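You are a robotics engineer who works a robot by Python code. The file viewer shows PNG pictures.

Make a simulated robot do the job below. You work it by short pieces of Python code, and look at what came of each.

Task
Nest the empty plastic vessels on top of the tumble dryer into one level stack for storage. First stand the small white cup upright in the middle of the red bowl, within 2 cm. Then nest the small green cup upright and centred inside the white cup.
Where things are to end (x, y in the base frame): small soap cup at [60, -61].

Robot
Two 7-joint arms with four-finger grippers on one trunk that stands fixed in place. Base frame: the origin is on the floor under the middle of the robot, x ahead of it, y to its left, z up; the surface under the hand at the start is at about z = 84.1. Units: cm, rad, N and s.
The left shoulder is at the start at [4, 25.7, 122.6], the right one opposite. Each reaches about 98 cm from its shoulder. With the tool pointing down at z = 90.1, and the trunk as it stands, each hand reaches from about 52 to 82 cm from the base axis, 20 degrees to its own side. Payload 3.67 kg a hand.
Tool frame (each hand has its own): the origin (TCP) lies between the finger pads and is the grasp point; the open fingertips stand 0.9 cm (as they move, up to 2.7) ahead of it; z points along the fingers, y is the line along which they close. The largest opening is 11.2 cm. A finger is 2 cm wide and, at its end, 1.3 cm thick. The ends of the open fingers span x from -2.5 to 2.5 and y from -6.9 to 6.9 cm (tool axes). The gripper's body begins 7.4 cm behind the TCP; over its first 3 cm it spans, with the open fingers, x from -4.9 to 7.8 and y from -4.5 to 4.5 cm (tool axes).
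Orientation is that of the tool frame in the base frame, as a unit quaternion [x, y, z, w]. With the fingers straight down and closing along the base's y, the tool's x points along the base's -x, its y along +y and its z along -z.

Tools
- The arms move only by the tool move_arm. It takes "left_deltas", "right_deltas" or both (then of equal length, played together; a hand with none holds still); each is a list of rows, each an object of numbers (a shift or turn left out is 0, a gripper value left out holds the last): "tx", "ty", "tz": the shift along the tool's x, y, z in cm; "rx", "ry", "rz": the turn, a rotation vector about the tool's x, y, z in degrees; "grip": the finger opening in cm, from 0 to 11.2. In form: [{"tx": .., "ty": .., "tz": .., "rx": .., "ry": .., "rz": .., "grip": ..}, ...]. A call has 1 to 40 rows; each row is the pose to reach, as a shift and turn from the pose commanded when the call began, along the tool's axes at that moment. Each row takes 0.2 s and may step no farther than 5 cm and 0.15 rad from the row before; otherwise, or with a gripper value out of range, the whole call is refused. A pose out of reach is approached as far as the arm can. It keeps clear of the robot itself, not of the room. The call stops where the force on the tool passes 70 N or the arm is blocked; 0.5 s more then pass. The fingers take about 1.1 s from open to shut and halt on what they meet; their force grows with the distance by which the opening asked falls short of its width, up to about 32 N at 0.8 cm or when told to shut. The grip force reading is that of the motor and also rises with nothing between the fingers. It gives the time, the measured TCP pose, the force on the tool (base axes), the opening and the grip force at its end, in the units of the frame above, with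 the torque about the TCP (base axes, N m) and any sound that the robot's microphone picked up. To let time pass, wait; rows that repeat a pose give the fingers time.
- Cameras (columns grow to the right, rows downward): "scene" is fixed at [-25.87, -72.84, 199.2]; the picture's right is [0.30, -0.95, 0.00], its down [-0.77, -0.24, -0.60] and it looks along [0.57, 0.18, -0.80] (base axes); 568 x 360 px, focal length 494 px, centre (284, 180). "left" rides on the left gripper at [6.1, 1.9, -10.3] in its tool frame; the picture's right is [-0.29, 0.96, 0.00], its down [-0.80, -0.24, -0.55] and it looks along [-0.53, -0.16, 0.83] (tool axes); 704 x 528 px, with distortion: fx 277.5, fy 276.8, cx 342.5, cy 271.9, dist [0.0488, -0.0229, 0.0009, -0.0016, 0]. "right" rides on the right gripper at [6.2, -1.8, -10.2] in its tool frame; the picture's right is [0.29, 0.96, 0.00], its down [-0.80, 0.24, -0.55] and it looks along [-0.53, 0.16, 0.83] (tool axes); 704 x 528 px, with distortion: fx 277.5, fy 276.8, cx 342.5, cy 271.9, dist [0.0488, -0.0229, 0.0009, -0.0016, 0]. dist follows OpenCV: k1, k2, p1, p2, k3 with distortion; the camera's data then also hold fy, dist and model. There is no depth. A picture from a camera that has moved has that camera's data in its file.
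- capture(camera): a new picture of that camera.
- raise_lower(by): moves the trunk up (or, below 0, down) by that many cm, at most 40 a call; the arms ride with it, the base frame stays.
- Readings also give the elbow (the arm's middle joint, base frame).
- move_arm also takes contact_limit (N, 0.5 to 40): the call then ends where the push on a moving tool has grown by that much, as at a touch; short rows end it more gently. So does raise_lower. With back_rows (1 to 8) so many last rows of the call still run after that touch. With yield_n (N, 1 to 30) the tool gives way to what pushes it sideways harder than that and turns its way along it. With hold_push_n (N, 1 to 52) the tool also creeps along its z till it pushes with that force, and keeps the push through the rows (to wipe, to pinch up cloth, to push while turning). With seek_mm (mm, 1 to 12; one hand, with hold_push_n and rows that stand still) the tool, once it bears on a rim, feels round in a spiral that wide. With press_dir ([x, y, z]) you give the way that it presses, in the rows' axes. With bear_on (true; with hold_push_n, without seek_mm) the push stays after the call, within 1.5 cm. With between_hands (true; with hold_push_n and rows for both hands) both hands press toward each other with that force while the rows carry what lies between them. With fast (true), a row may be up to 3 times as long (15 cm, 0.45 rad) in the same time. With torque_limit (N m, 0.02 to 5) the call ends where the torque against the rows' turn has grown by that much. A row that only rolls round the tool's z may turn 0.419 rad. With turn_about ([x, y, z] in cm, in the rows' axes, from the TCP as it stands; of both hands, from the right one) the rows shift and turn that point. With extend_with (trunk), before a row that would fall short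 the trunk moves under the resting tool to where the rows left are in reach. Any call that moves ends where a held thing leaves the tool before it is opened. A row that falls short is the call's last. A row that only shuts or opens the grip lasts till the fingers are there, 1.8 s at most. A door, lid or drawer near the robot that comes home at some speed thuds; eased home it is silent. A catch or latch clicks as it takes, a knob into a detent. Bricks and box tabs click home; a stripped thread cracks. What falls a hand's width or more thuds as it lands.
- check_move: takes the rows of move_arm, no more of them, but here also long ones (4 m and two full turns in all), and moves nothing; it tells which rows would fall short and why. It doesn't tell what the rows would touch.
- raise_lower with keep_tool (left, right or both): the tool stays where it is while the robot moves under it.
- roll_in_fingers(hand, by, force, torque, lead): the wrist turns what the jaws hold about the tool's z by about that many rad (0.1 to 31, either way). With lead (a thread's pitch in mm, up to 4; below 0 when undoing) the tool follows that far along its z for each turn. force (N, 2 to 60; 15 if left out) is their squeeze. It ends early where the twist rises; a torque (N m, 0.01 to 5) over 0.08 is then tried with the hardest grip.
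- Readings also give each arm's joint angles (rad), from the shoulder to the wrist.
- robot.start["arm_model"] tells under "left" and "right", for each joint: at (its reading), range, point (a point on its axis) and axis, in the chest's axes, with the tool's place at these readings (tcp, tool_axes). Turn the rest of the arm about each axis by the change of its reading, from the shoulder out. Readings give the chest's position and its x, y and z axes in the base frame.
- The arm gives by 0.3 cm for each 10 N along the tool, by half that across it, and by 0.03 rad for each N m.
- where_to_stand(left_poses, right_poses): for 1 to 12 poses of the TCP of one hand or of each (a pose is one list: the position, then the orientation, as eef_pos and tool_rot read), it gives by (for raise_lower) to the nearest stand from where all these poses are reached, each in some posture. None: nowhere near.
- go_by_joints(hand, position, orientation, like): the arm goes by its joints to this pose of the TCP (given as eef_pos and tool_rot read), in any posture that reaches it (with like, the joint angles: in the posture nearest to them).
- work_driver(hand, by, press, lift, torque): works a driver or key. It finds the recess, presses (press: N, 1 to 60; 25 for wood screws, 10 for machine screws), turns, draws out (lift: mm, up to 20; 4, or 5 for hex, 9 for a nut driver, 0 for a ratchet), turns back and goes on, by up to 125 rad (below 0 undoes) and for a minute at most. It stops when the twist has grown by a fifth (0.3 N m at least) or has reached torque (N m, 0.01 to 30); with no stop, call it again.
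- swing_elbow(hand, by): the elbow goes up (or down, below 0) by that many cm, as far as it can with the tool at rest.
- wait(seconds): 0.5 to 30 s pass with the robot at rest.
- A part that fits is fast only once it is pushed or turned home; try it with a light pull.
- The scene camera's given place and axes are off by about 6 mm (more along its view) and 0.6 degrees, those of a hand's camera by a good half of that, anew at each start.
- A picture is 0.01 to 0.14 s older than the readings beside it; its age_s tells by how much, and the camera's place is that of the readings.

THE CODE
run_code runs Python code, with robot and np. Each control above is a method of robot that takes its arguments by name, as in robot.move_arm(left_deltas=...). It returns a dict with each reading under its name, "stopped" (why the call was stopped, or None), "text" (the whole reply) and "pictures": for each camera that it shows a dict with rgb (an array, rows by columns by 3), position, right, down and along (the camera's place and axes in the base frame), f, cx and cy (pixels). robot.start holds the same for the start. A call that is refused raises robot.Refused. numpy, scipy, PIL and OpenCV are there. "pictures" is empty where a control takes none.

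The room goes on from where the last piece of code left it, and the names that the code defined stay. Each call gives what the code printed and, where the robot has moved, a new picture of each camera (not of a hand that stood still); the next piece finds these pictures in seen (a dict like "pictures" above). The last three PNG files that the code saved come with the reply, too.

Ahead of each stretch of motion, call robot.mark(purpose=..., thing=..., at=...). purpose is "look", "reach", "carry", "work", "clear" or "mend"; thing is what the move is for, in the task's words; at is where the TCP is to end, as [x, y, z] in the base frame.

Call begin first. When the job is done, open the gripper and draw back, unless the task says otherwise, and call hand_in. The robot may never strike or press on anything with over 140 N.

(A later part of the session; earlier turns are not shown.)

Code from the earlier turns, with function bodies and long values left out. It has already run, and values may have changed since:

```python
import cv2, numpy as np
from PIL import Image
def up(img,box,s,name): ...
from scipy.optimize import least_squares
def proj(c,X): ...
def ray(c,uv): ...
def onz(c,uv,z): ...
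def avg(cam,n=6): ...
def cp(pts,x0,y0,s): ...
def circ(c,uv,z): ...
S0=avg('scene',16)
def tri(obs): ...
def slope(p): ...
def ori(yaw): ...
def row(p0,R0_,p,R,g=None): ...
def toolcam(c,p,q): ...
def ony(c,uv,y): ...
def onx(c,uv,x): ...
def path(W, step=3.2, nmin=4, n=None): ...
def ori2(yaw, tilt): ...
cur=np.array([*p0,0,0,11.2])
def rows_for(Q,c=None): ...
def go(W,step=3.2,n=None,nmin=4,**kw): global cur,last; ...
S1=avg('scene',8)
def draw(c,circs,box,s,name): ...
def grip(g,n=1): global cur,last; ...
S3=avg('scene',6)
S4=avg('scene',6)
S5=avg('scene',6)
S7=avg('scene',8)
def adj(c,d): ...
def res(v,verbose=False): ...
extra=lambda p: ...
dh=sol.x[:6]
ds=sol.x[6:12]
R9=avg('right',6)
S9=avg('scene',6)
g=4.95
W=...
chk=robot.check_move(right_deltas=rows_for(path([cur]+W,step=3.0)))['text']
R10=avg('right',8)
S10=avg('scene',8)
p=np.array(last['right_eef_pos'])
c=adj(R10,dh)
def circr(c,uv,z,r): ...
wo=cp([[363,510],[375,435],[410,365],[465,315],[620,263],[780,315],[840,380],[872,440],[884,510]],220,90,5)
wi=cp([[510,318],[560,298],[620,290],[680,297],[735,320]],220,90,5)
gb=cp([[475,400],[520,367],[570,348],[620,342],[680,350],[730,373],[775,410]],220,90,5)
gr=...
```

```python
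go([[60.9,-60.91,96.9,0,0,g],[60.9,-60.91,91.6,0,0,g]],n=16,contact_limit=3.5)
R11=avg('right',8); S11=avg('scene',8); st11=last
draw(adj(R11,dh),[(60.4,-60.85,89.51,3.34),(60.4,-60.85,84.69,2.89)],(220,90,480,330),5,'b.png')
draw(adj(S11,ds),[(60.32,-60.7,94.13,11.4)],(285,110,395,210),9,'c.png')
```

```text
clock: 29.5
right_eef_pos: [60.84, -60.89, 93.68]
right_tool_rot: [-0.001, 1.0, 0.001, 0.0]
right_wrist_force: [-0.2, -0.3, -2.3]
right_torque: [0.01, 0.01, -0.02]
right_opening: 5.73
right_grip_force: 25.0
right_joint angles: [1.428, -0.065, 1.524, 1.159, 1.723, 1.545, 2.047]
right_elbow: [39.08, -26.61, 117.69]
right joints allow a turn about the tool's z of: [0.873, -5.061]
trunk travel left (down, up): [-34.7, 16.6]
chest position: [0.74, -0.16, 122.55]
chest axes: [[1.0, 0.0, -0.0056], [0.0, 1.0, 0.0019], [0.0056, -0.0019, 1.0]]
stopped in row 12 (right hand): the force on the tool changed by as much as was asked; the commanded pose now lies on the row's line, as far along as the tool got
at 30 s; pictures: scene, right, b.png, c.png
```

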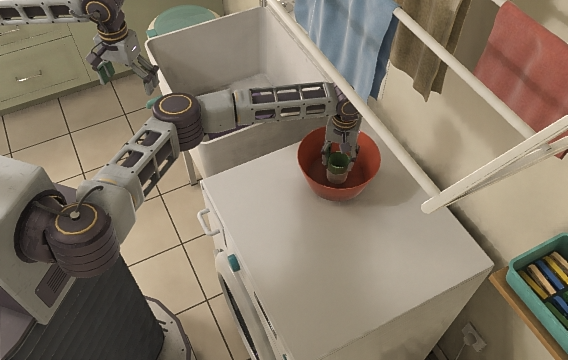

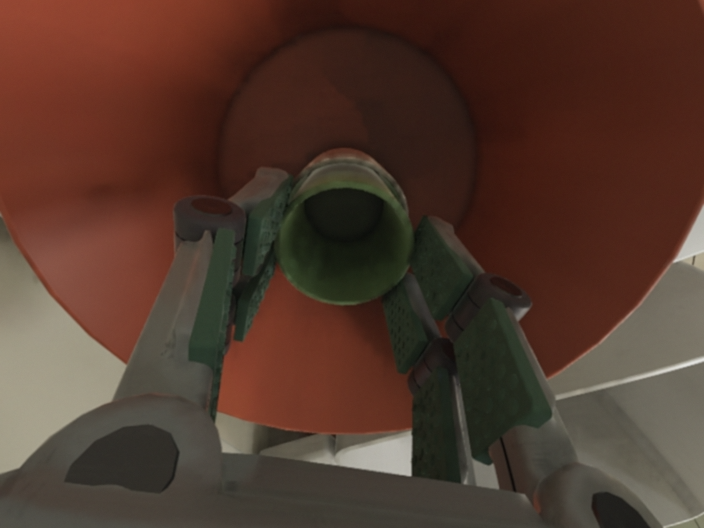

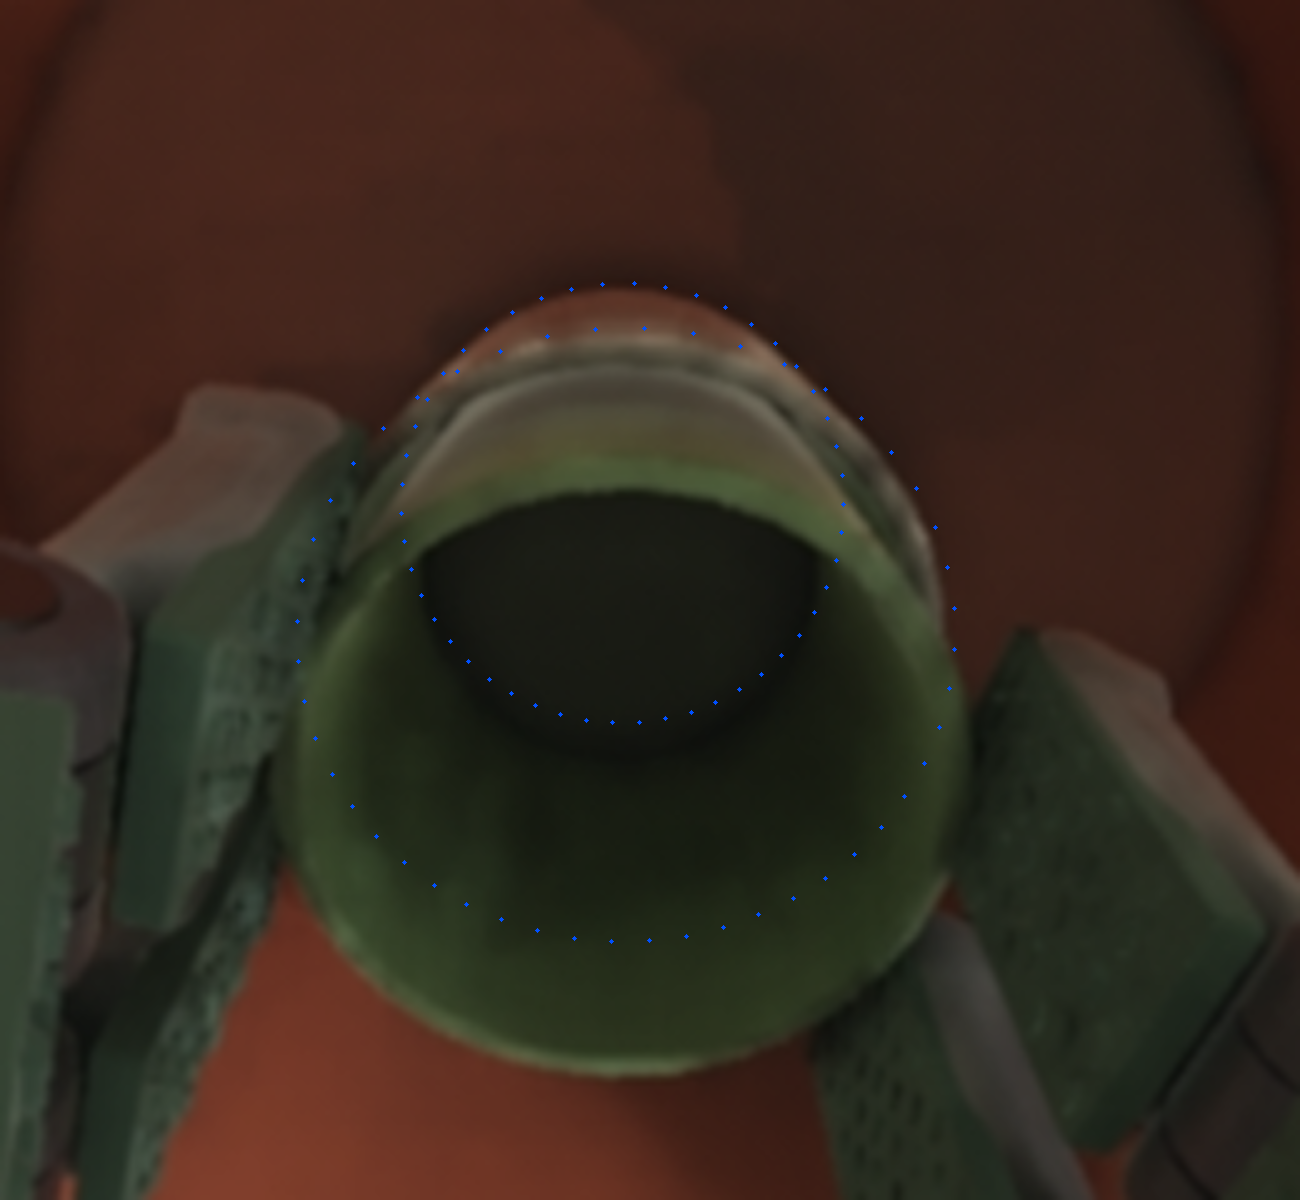

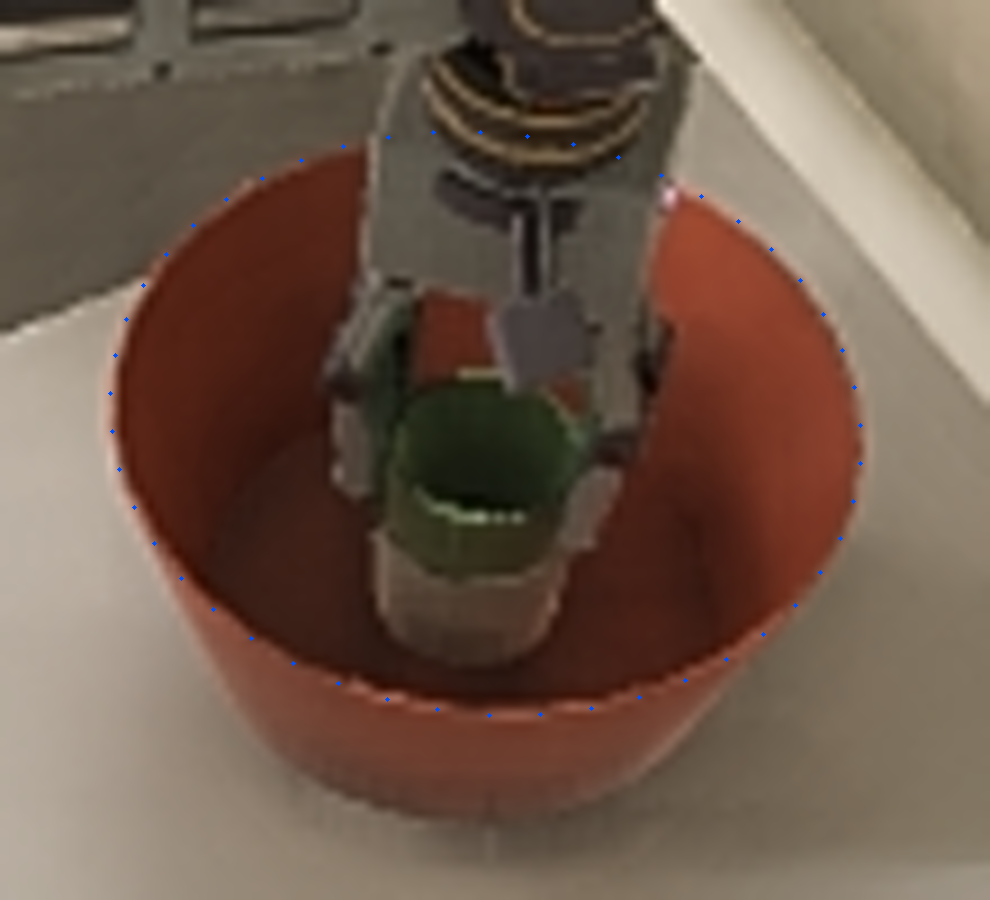

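```python
cur[:3]=[60.9,-60.91,93.68]
robot.mark(purpose='work',thing='small green cup',at=[60.8,-60.85,92.2])
go([[60.9,-60.91,91.8,0,0,g]],n=12,contact_limit=5)
R12=avg('right',8); S12=avg('scene',8); st12=last
draw(adj(R12,dh),[(60.4,-60.85,89.51,3.34),(60.4,-60.85,84.69,2.89)],(220,90,480,330),5,'b.png')
draw(adj(S12,ds),[(60.32,-60.7,94.13,11.4)],(285,110,395,210),9,'c.png')
```

```text
clock: 31.0
right_eef_pos: [60.86, -60.85, 93.66]
right_tool_rot: [-0.001, 1.0, -0.002, 0.001]
right_wrist_force: [-0.5, -0.2, 0.6]
right_torque: [-0.02, 0.01, -0.01]
right_opening: 5.73
right_grip_force: 24.5
right_joint angles: [1.428, -0.065, 1.524, 1.161, 1.723, 1.541, 2.047]
right_elbow: [39.08, -26.61, 117.69]
right joints allow a turn about the tool's z of: [0.873, -5.061]
trunk travel left (down, up): [-34.7, 16.6]
chest position: [0.71, -0.13, 122.55]
chest axes: [[1.0, 0.0, -0.0054], [0.0, 1.0, 0.0017], [0.0054, -0.0017, 1.0]]
stopped in row 4 (right hand): the force on the tool changed by as much as was asked; the commanded pose now lies on the row's line, as far along as the tool got
at 31 s; pictures: scene, b.png, c.png
```

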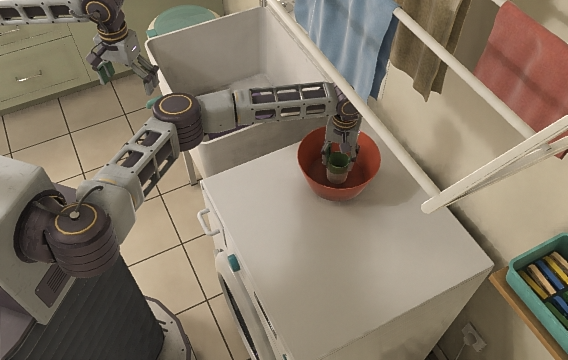

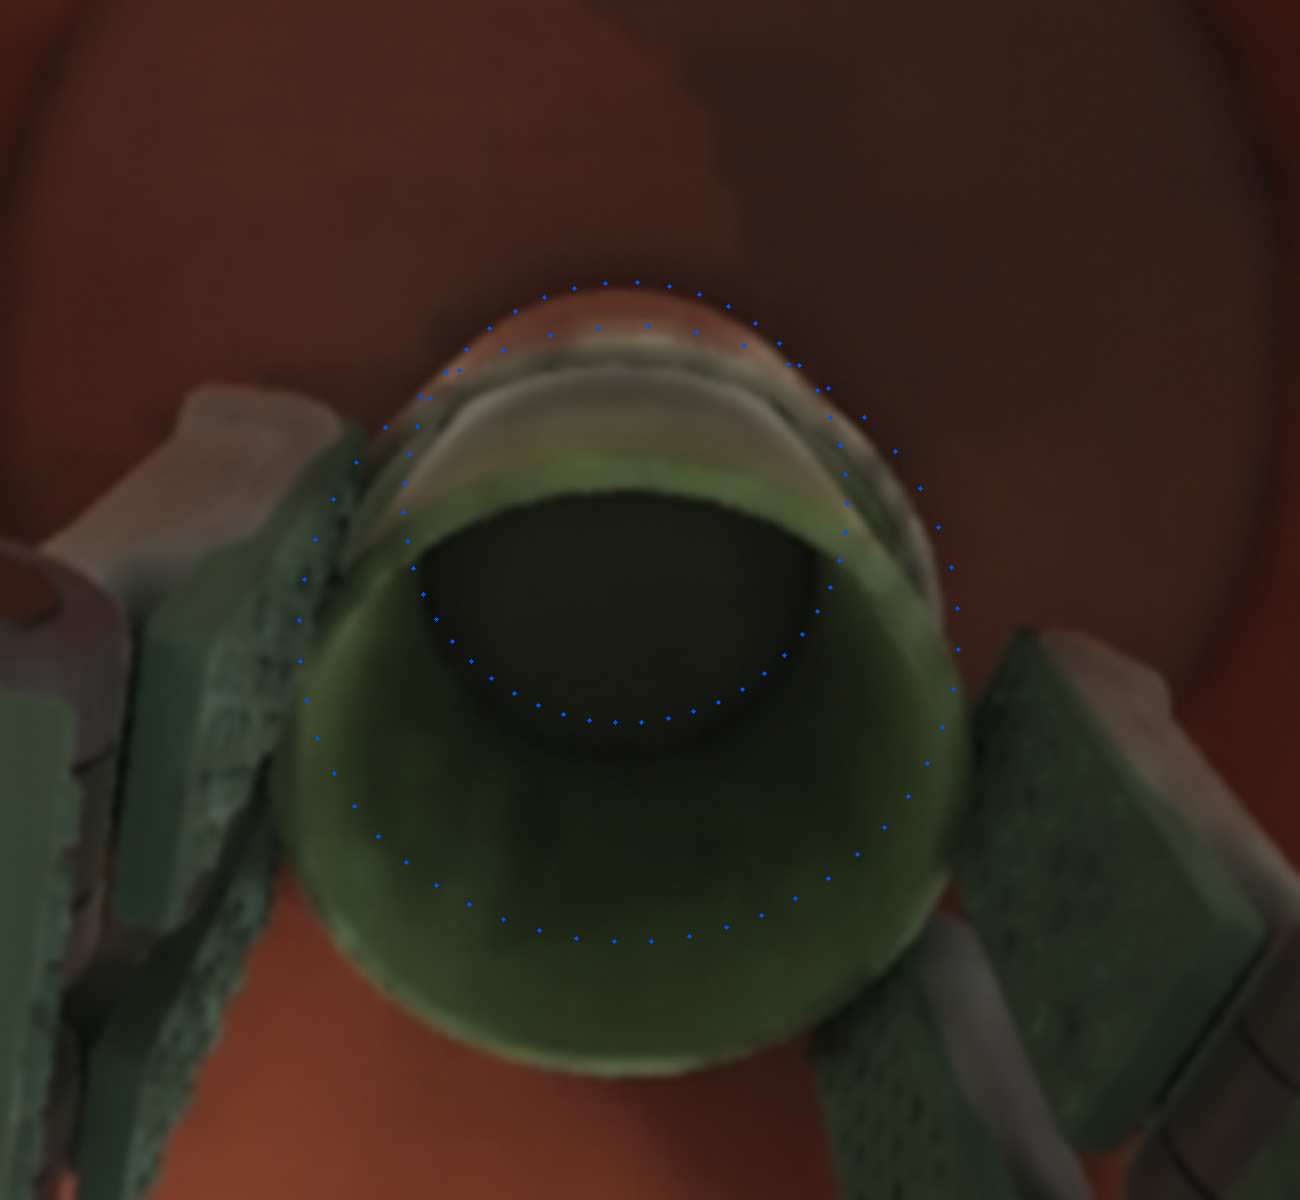

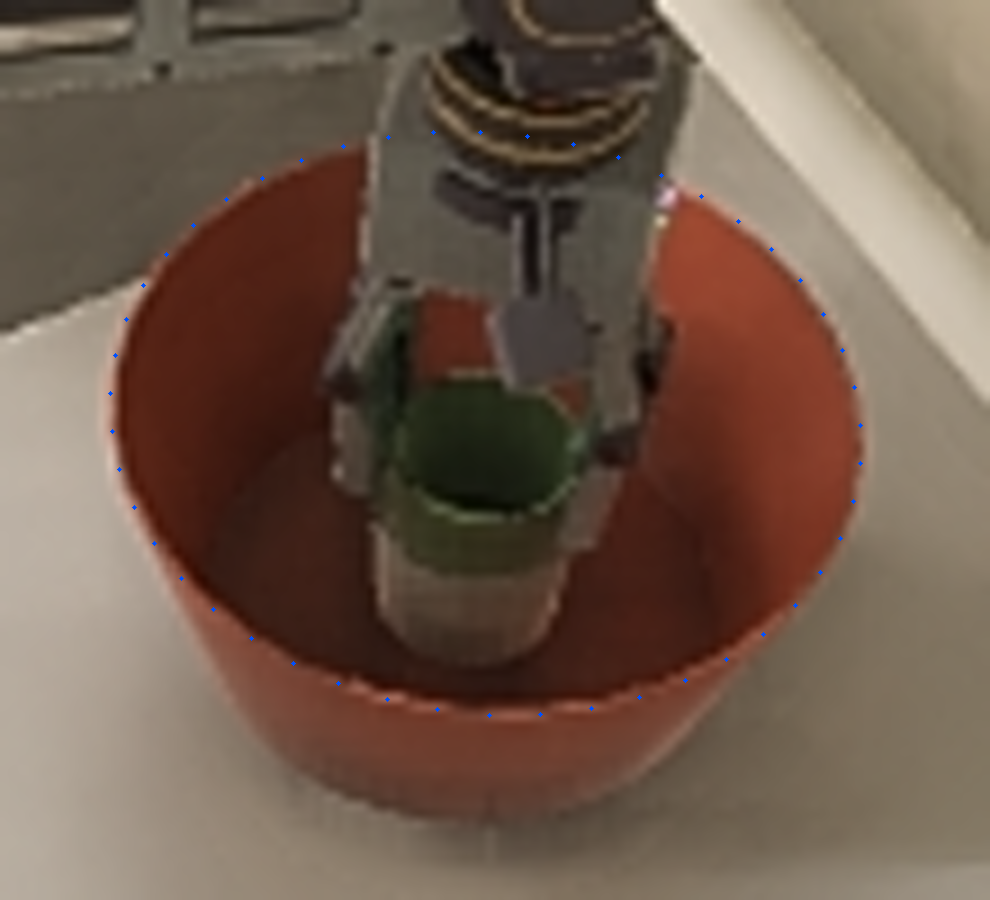

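```python
im=np.clip(R12['rgb'].astype(float)*2.2,0,255).astype(np.uint8)
up(im,(270,135,425,235),9,'a.png')
c=adj(R12,dh); p=np.array(last['right_eef_pos'])
print('green rim',circr(c,gr,p[2]-1.43,3.01))
wb=cp([[470,350],[510,317],[560,296],[620,288],[680,296],[730,317],[770,348]],220,90,5)
wo=cp([[620,331],[520,350],[720,350],[860,435],[905,490],[935,560],[944,610],[385,440]],220,90,5)
wi=cp([[480,403],[550,375],[620,366],[690,374],[760,402]],220,90,5)
print('white foot',circr(c,wb,84.69,2.89),'rim',circr(c,wo,89.51,3.34),circr(c,wi,89.51,3.08))
# did the white cup shift in the scene picture?
a=np.hstack([cv2.resize(s['rgb'][145:192,318:358],None,fx=10,fy=10,interpolation=cv2.INTER_CUBIC) for s in (S9,S10,S12)])
Image.fromarray(np.clip(a*1.6,0,255).astype(np.uint8)).save('b.png')
```

```text
green rim (array([ 60.46, -60.94]), np.float64(0.026))
white foot (array([ 60.48, -60.89]), np.float64(0.012)) rim (array([ 60.51, -60.91]), np.float64(0.032)) (array([ 60.51, -60.9 ]), np.float64(0.016))
at 31 s; pictures: a.png, b.png
```

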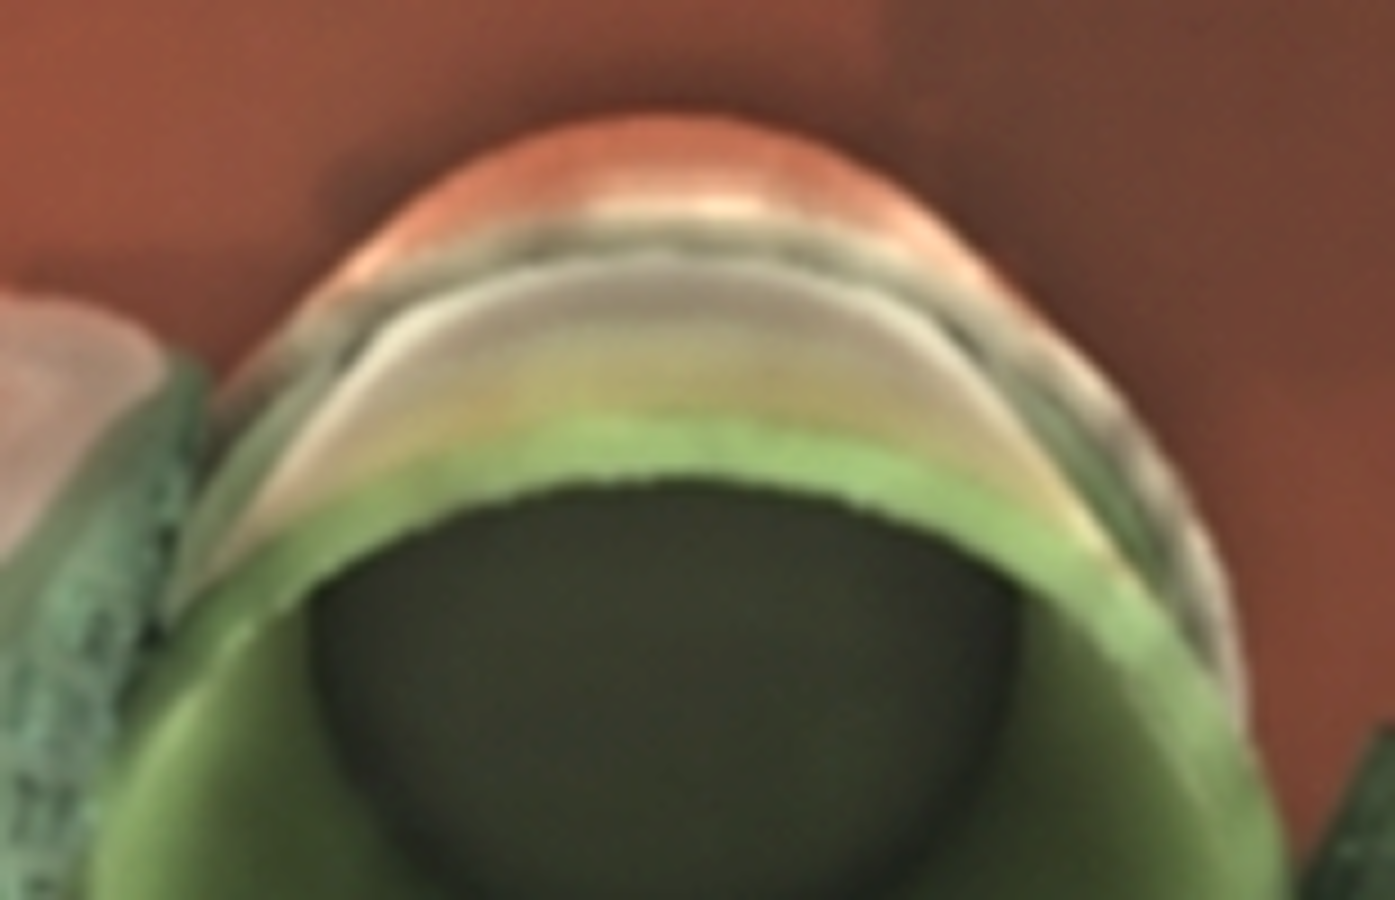

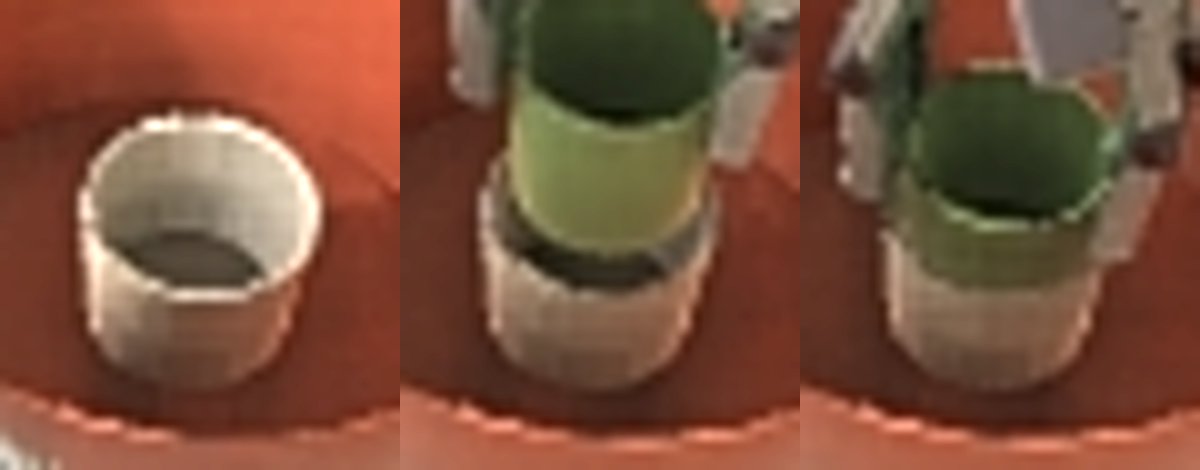

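```python
cur[:3]=[60.9,-60.91,93.62]
robot.mark(purpose='clear',thing='small green cup',at=[42,-56.5,106])
grip(8.4)
R13=avg('right',8); S13=avg('scene',8); st13=last
draw(adj(R13,dh),[(60.48,-60.9,89.51,3.34),(60.48,-60.9,92.23,3.01)],(220,90,480,330),5,'b.png')
draw(adj(S13,ds),[(60.32,-60.7,94.13,11.4)],(285,110,395,210),9,'c.png')
```

```text
{'clock': 31.7, 'stopped': None, 'right_eef_pos': [60.8, -60.86, 93.47], 'right_wrist_force': [-0.2, 0.0, -0.3], 'right_opening': 8.37, 'right_grip_force': 0.1}
at 32 s; pictures: scene, right, b.png, c.png
```

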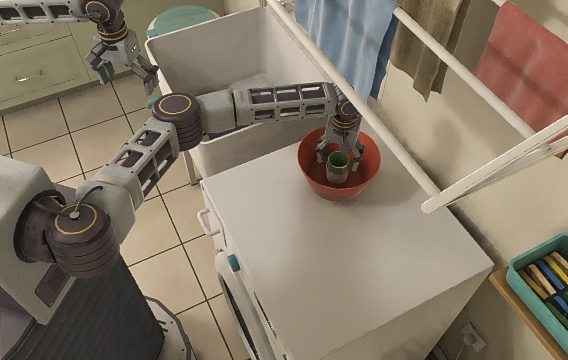

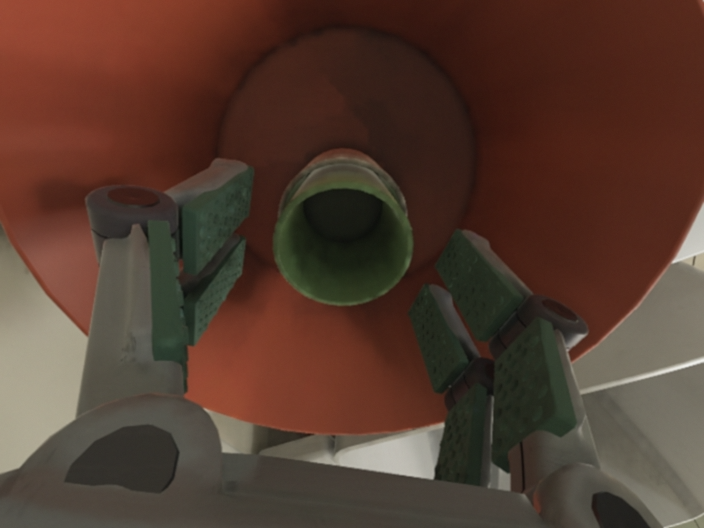

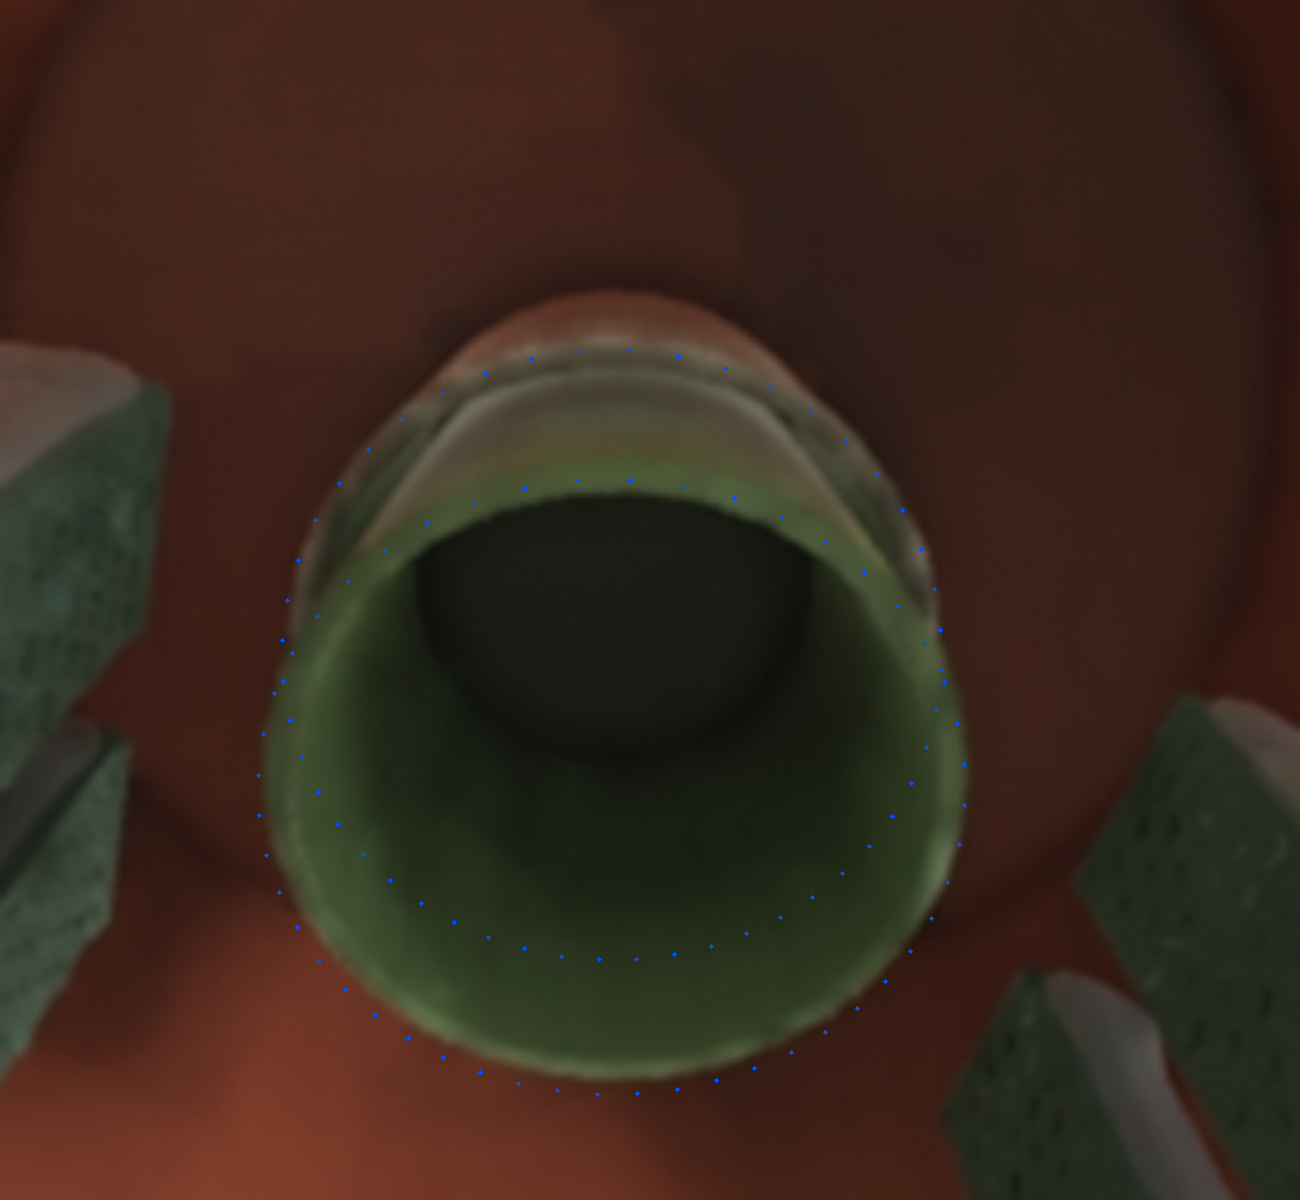

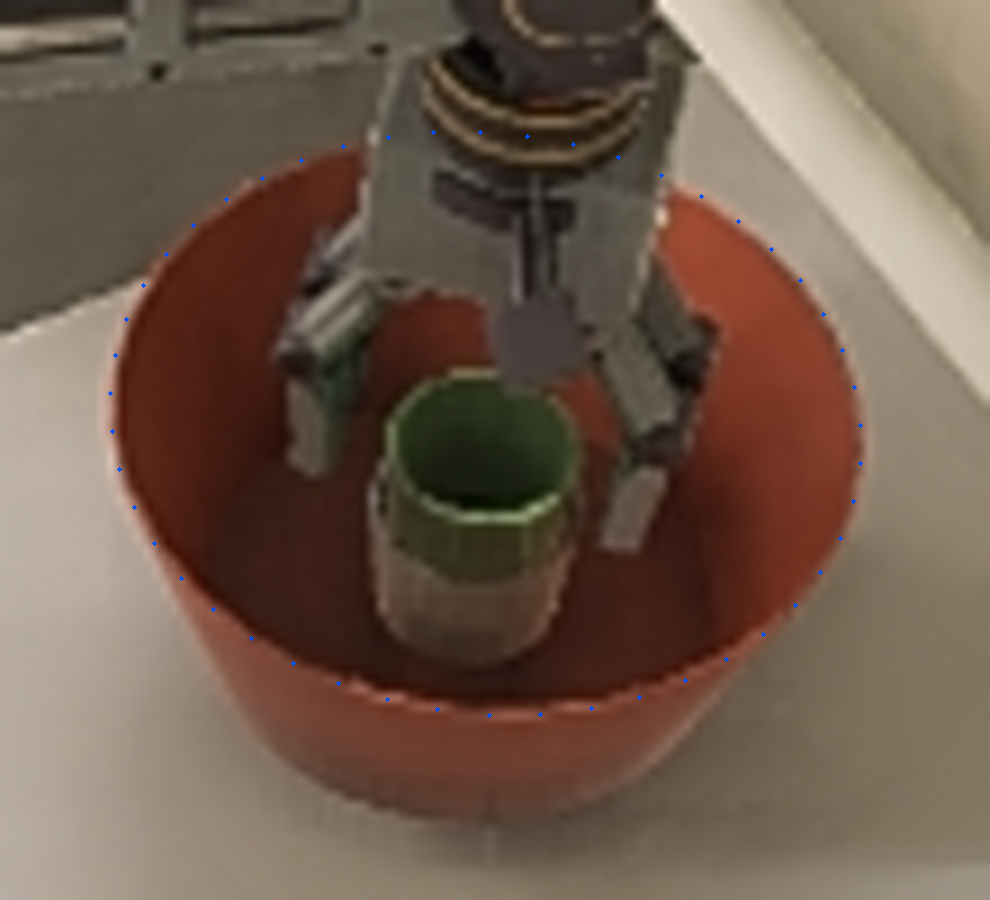

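```python
go([[60.6,-60.9,97,0,0,8.8],[56.5,-60.2,99.6,0,0,10],[49,-58.2,101,0,0,11.2],[41.5,-56.5,106,0,0,11.2]],step=3.2)
R14=avg('right',8); S14=avg('scene',8)
cs=[(60.32,-60.7,94.13,11.45),(60.42,-60.87,89.51,3.34),(60.42,-60.87,92.2,3.01)]
draw(adj(R14,dh),cs,(130,230,420,450),4.5,'b.png')
draw(adj(S14,ds),cs,(285,110,395,210),9,'c.png')
d=np.abs(S14['rgb'].astype(int)-S0['rgb']).max(2); up(np.clip(d*4,0,255).astype(np.uint8),(0,0,568,360),2,'a.png')
```

```text
clock: 34.3
right_eef_pos: [41.39, -56.27, 105.94]
right_tool_rot: [-0.002, 1.0, -0.003, 0.0]
right_wrist_force: [-0.5, -0.5, -0.6]
right_torque: [-0.04, 0.02, -0.04]
right_opening: 11.06
right_grip_force: 0.0
right_joint angles: [1.529, -0.349, 1.393, 1.937, 1.555, 1.733, 1.553]
right_elbow: [37.9, -16.8, 121.8]
right joints allow a turn about the tool's z of: [1.396, -4.538]
trunk travel left (down, up): [-34.7, 16.6]
chest position: [0.59, -0.19, 122.67]
chest axes: [[1.0, 0.0, -0.0049], [0.0, 1.0, 0.0012], [0.0049, -0.0012, 1.0]]
at 34 s; pictures: scene, right, b.png, c.png, a.png
```

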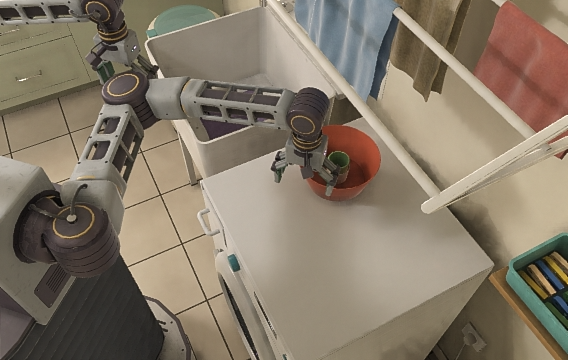

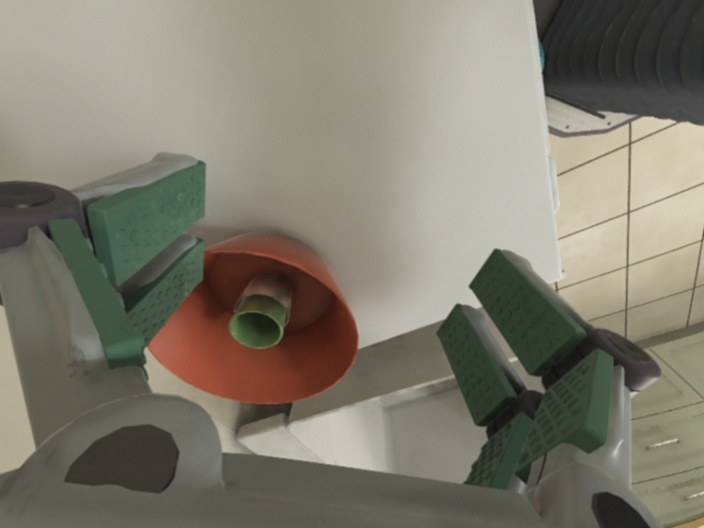

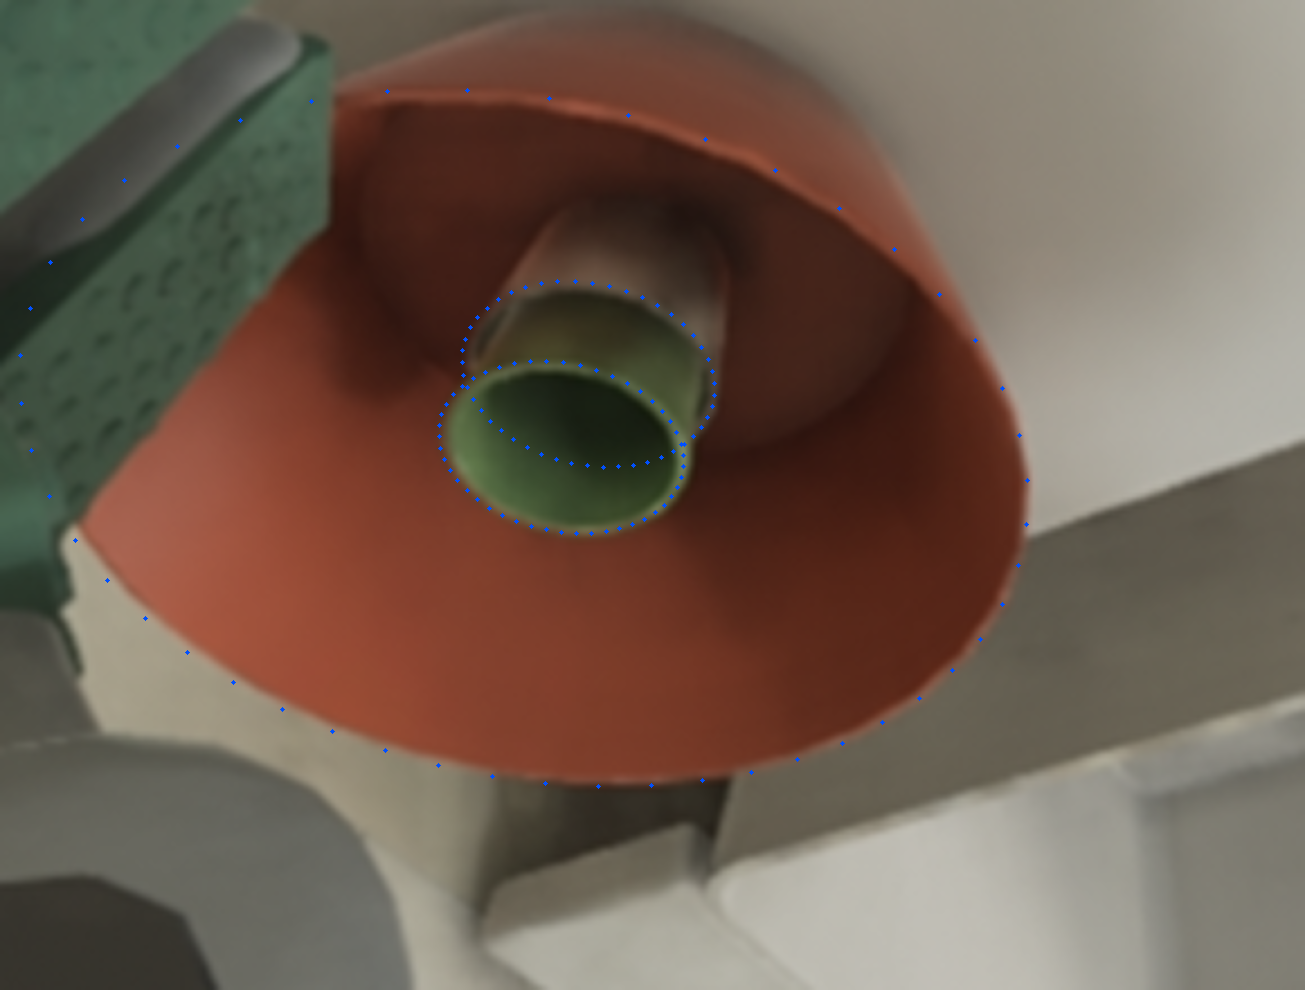

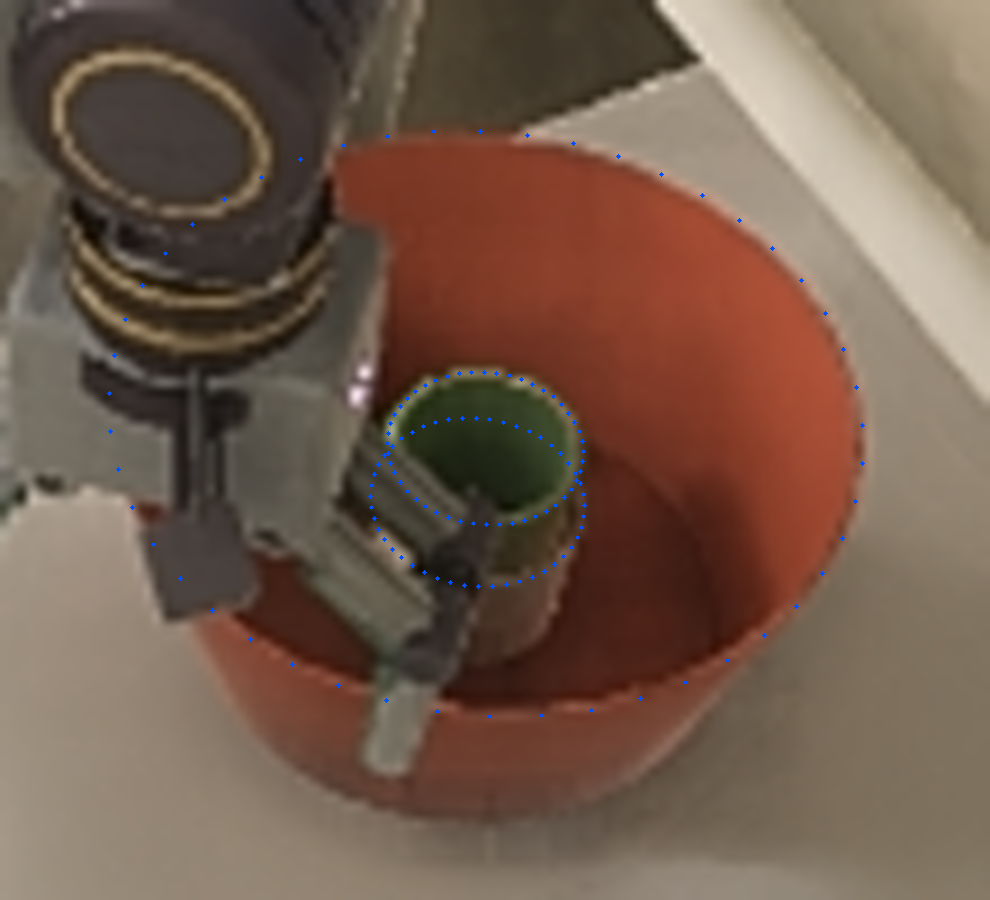

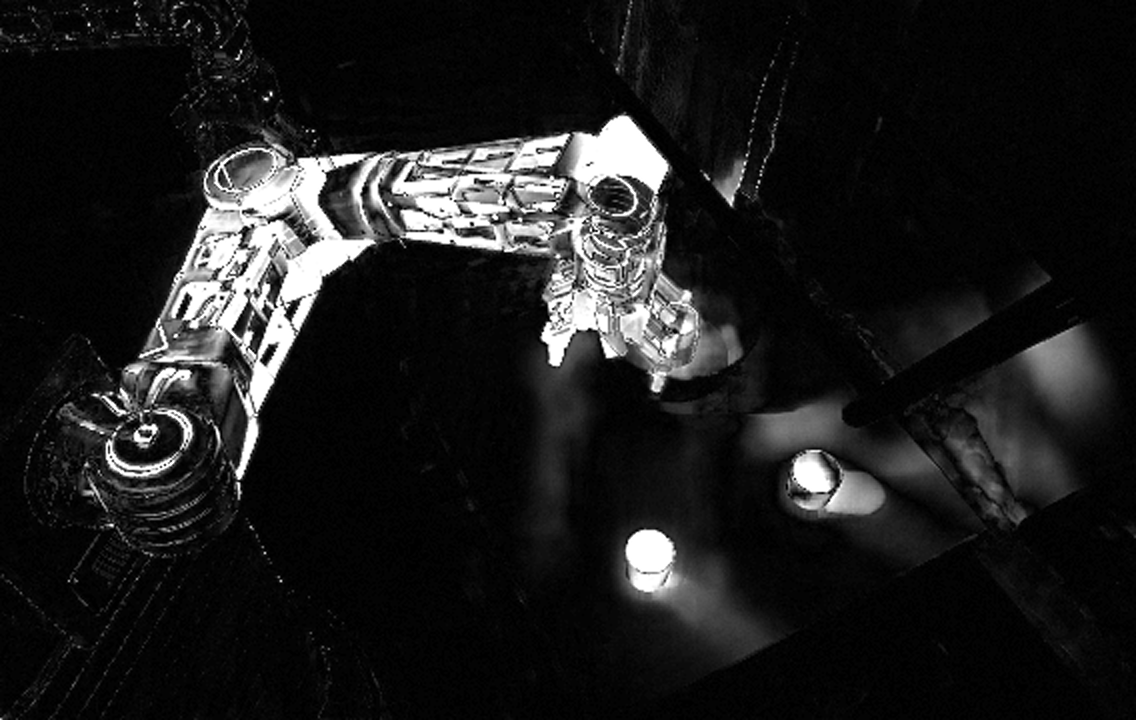

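```python
def shift(s,box):
    x0,y0,x1,y1=box
    a=cv2.cvtColor(S0['rgb'][y0:y1,x0:x1],cv2.COLOR_RGB2GRAY).astype(np.float32); b=cv2.cvtColor(s['rgb'][y0:y1,x0:x1],cv2.COLOR_RGB2GRAY).astype(np.float32)
    M=np.eye(2,3,dtype=np.float32); _,M=cv2.findTransformECC(a,b,M,cv2.MOTION_TRANSLATION); return M[:,2],np.abs(a-b).mean().round(1)
for nme,s in dict(S1=S1,S3=S3,S4=S4,S5=S5,S7=S7,S9=S9,S10=S10,S11=S11,S12=S12,S13=S13,S14=S14).items():
    print(nme,shift(s,(362,25,395,90)),shift(s,(405,60,450,105)))
a=np.hstack([cv2.resize(s['rgb'][0:115,335:405],None,fx=5,fy=5,interpolation=cv2.INTER_CUBIC) for s in (S0,S4,S10,S14)])
Image.fromarray(a).save('a.png')
```

```text
S1 (array([0.06, 0.06], dtype=float32), np.float32(2.2)) (array([ 0.01, -0.02], dtype=float32), np.float32(2.0))
S3 (array([0.06, 0.05], dtype=float32), np.float32(2.1)) (array([ 0.02, -0.01], dtype=float32), np.float32(1.5))
S4 (array([-0.39, -0.01], dtype=float32), np.float32(5.8)) (array([-0.09,  0.02], dtype=float32), np.float32(2.1))
S5 (array([0.1 , 0.02], dtype=float32), np.float32(3.4)) (array([-0.  , -0.02], dtype=float32), np.float32(0.9))
S7 (array([0.12, 0.01], dtype=float32), np.float32(3.1)) (array([-0.  ,  0.01], dtype=float32), np.float32(1.0))
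S9 (array([0.13, 0.01], dtype=float32), np.float32(3.2)) (array([0.01, 0.02], dtype=float32), np.float32(0.9))
S10 (array([0.1 , 0.04], dtype=float32), np.float32(3.4)) (array([-0.07,  0.01], dtype=float32), np.float32(1.7))
S11 (array([ 0.16, -0.07], dtype=float32), np.float32(3.9)) (array([-0.02, -0.02], dtype=float32), np.float32(1.0))
S12 (array([ 0.15, -0.05], dtype=float32), np.float32(3.9)) (array([-0.02, -0.02], dtype=float32), np.float32(1.0))
S13 (array([ 0.16, -0.07], dtype=float32), np.float32(3.9)) (array([-0.02, -0.02], dtype=float32), np.float32(1.0))
S14 (array([ 0.07, -0.02], dtype=float32), np.float32(3.1)) (array([-0.  ,  0.01], dtype=float32), np.float32(0.5))
at 34 s; pictures: a.png
```

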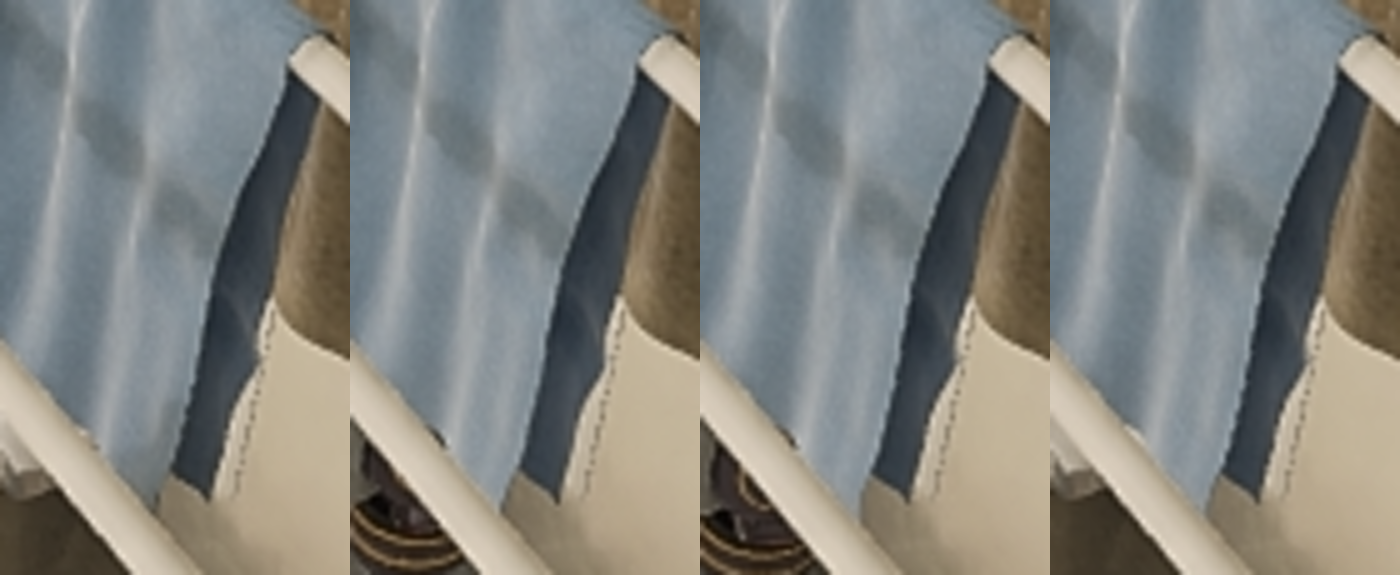

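Request:
hand_in()

```text
Handed in.
```

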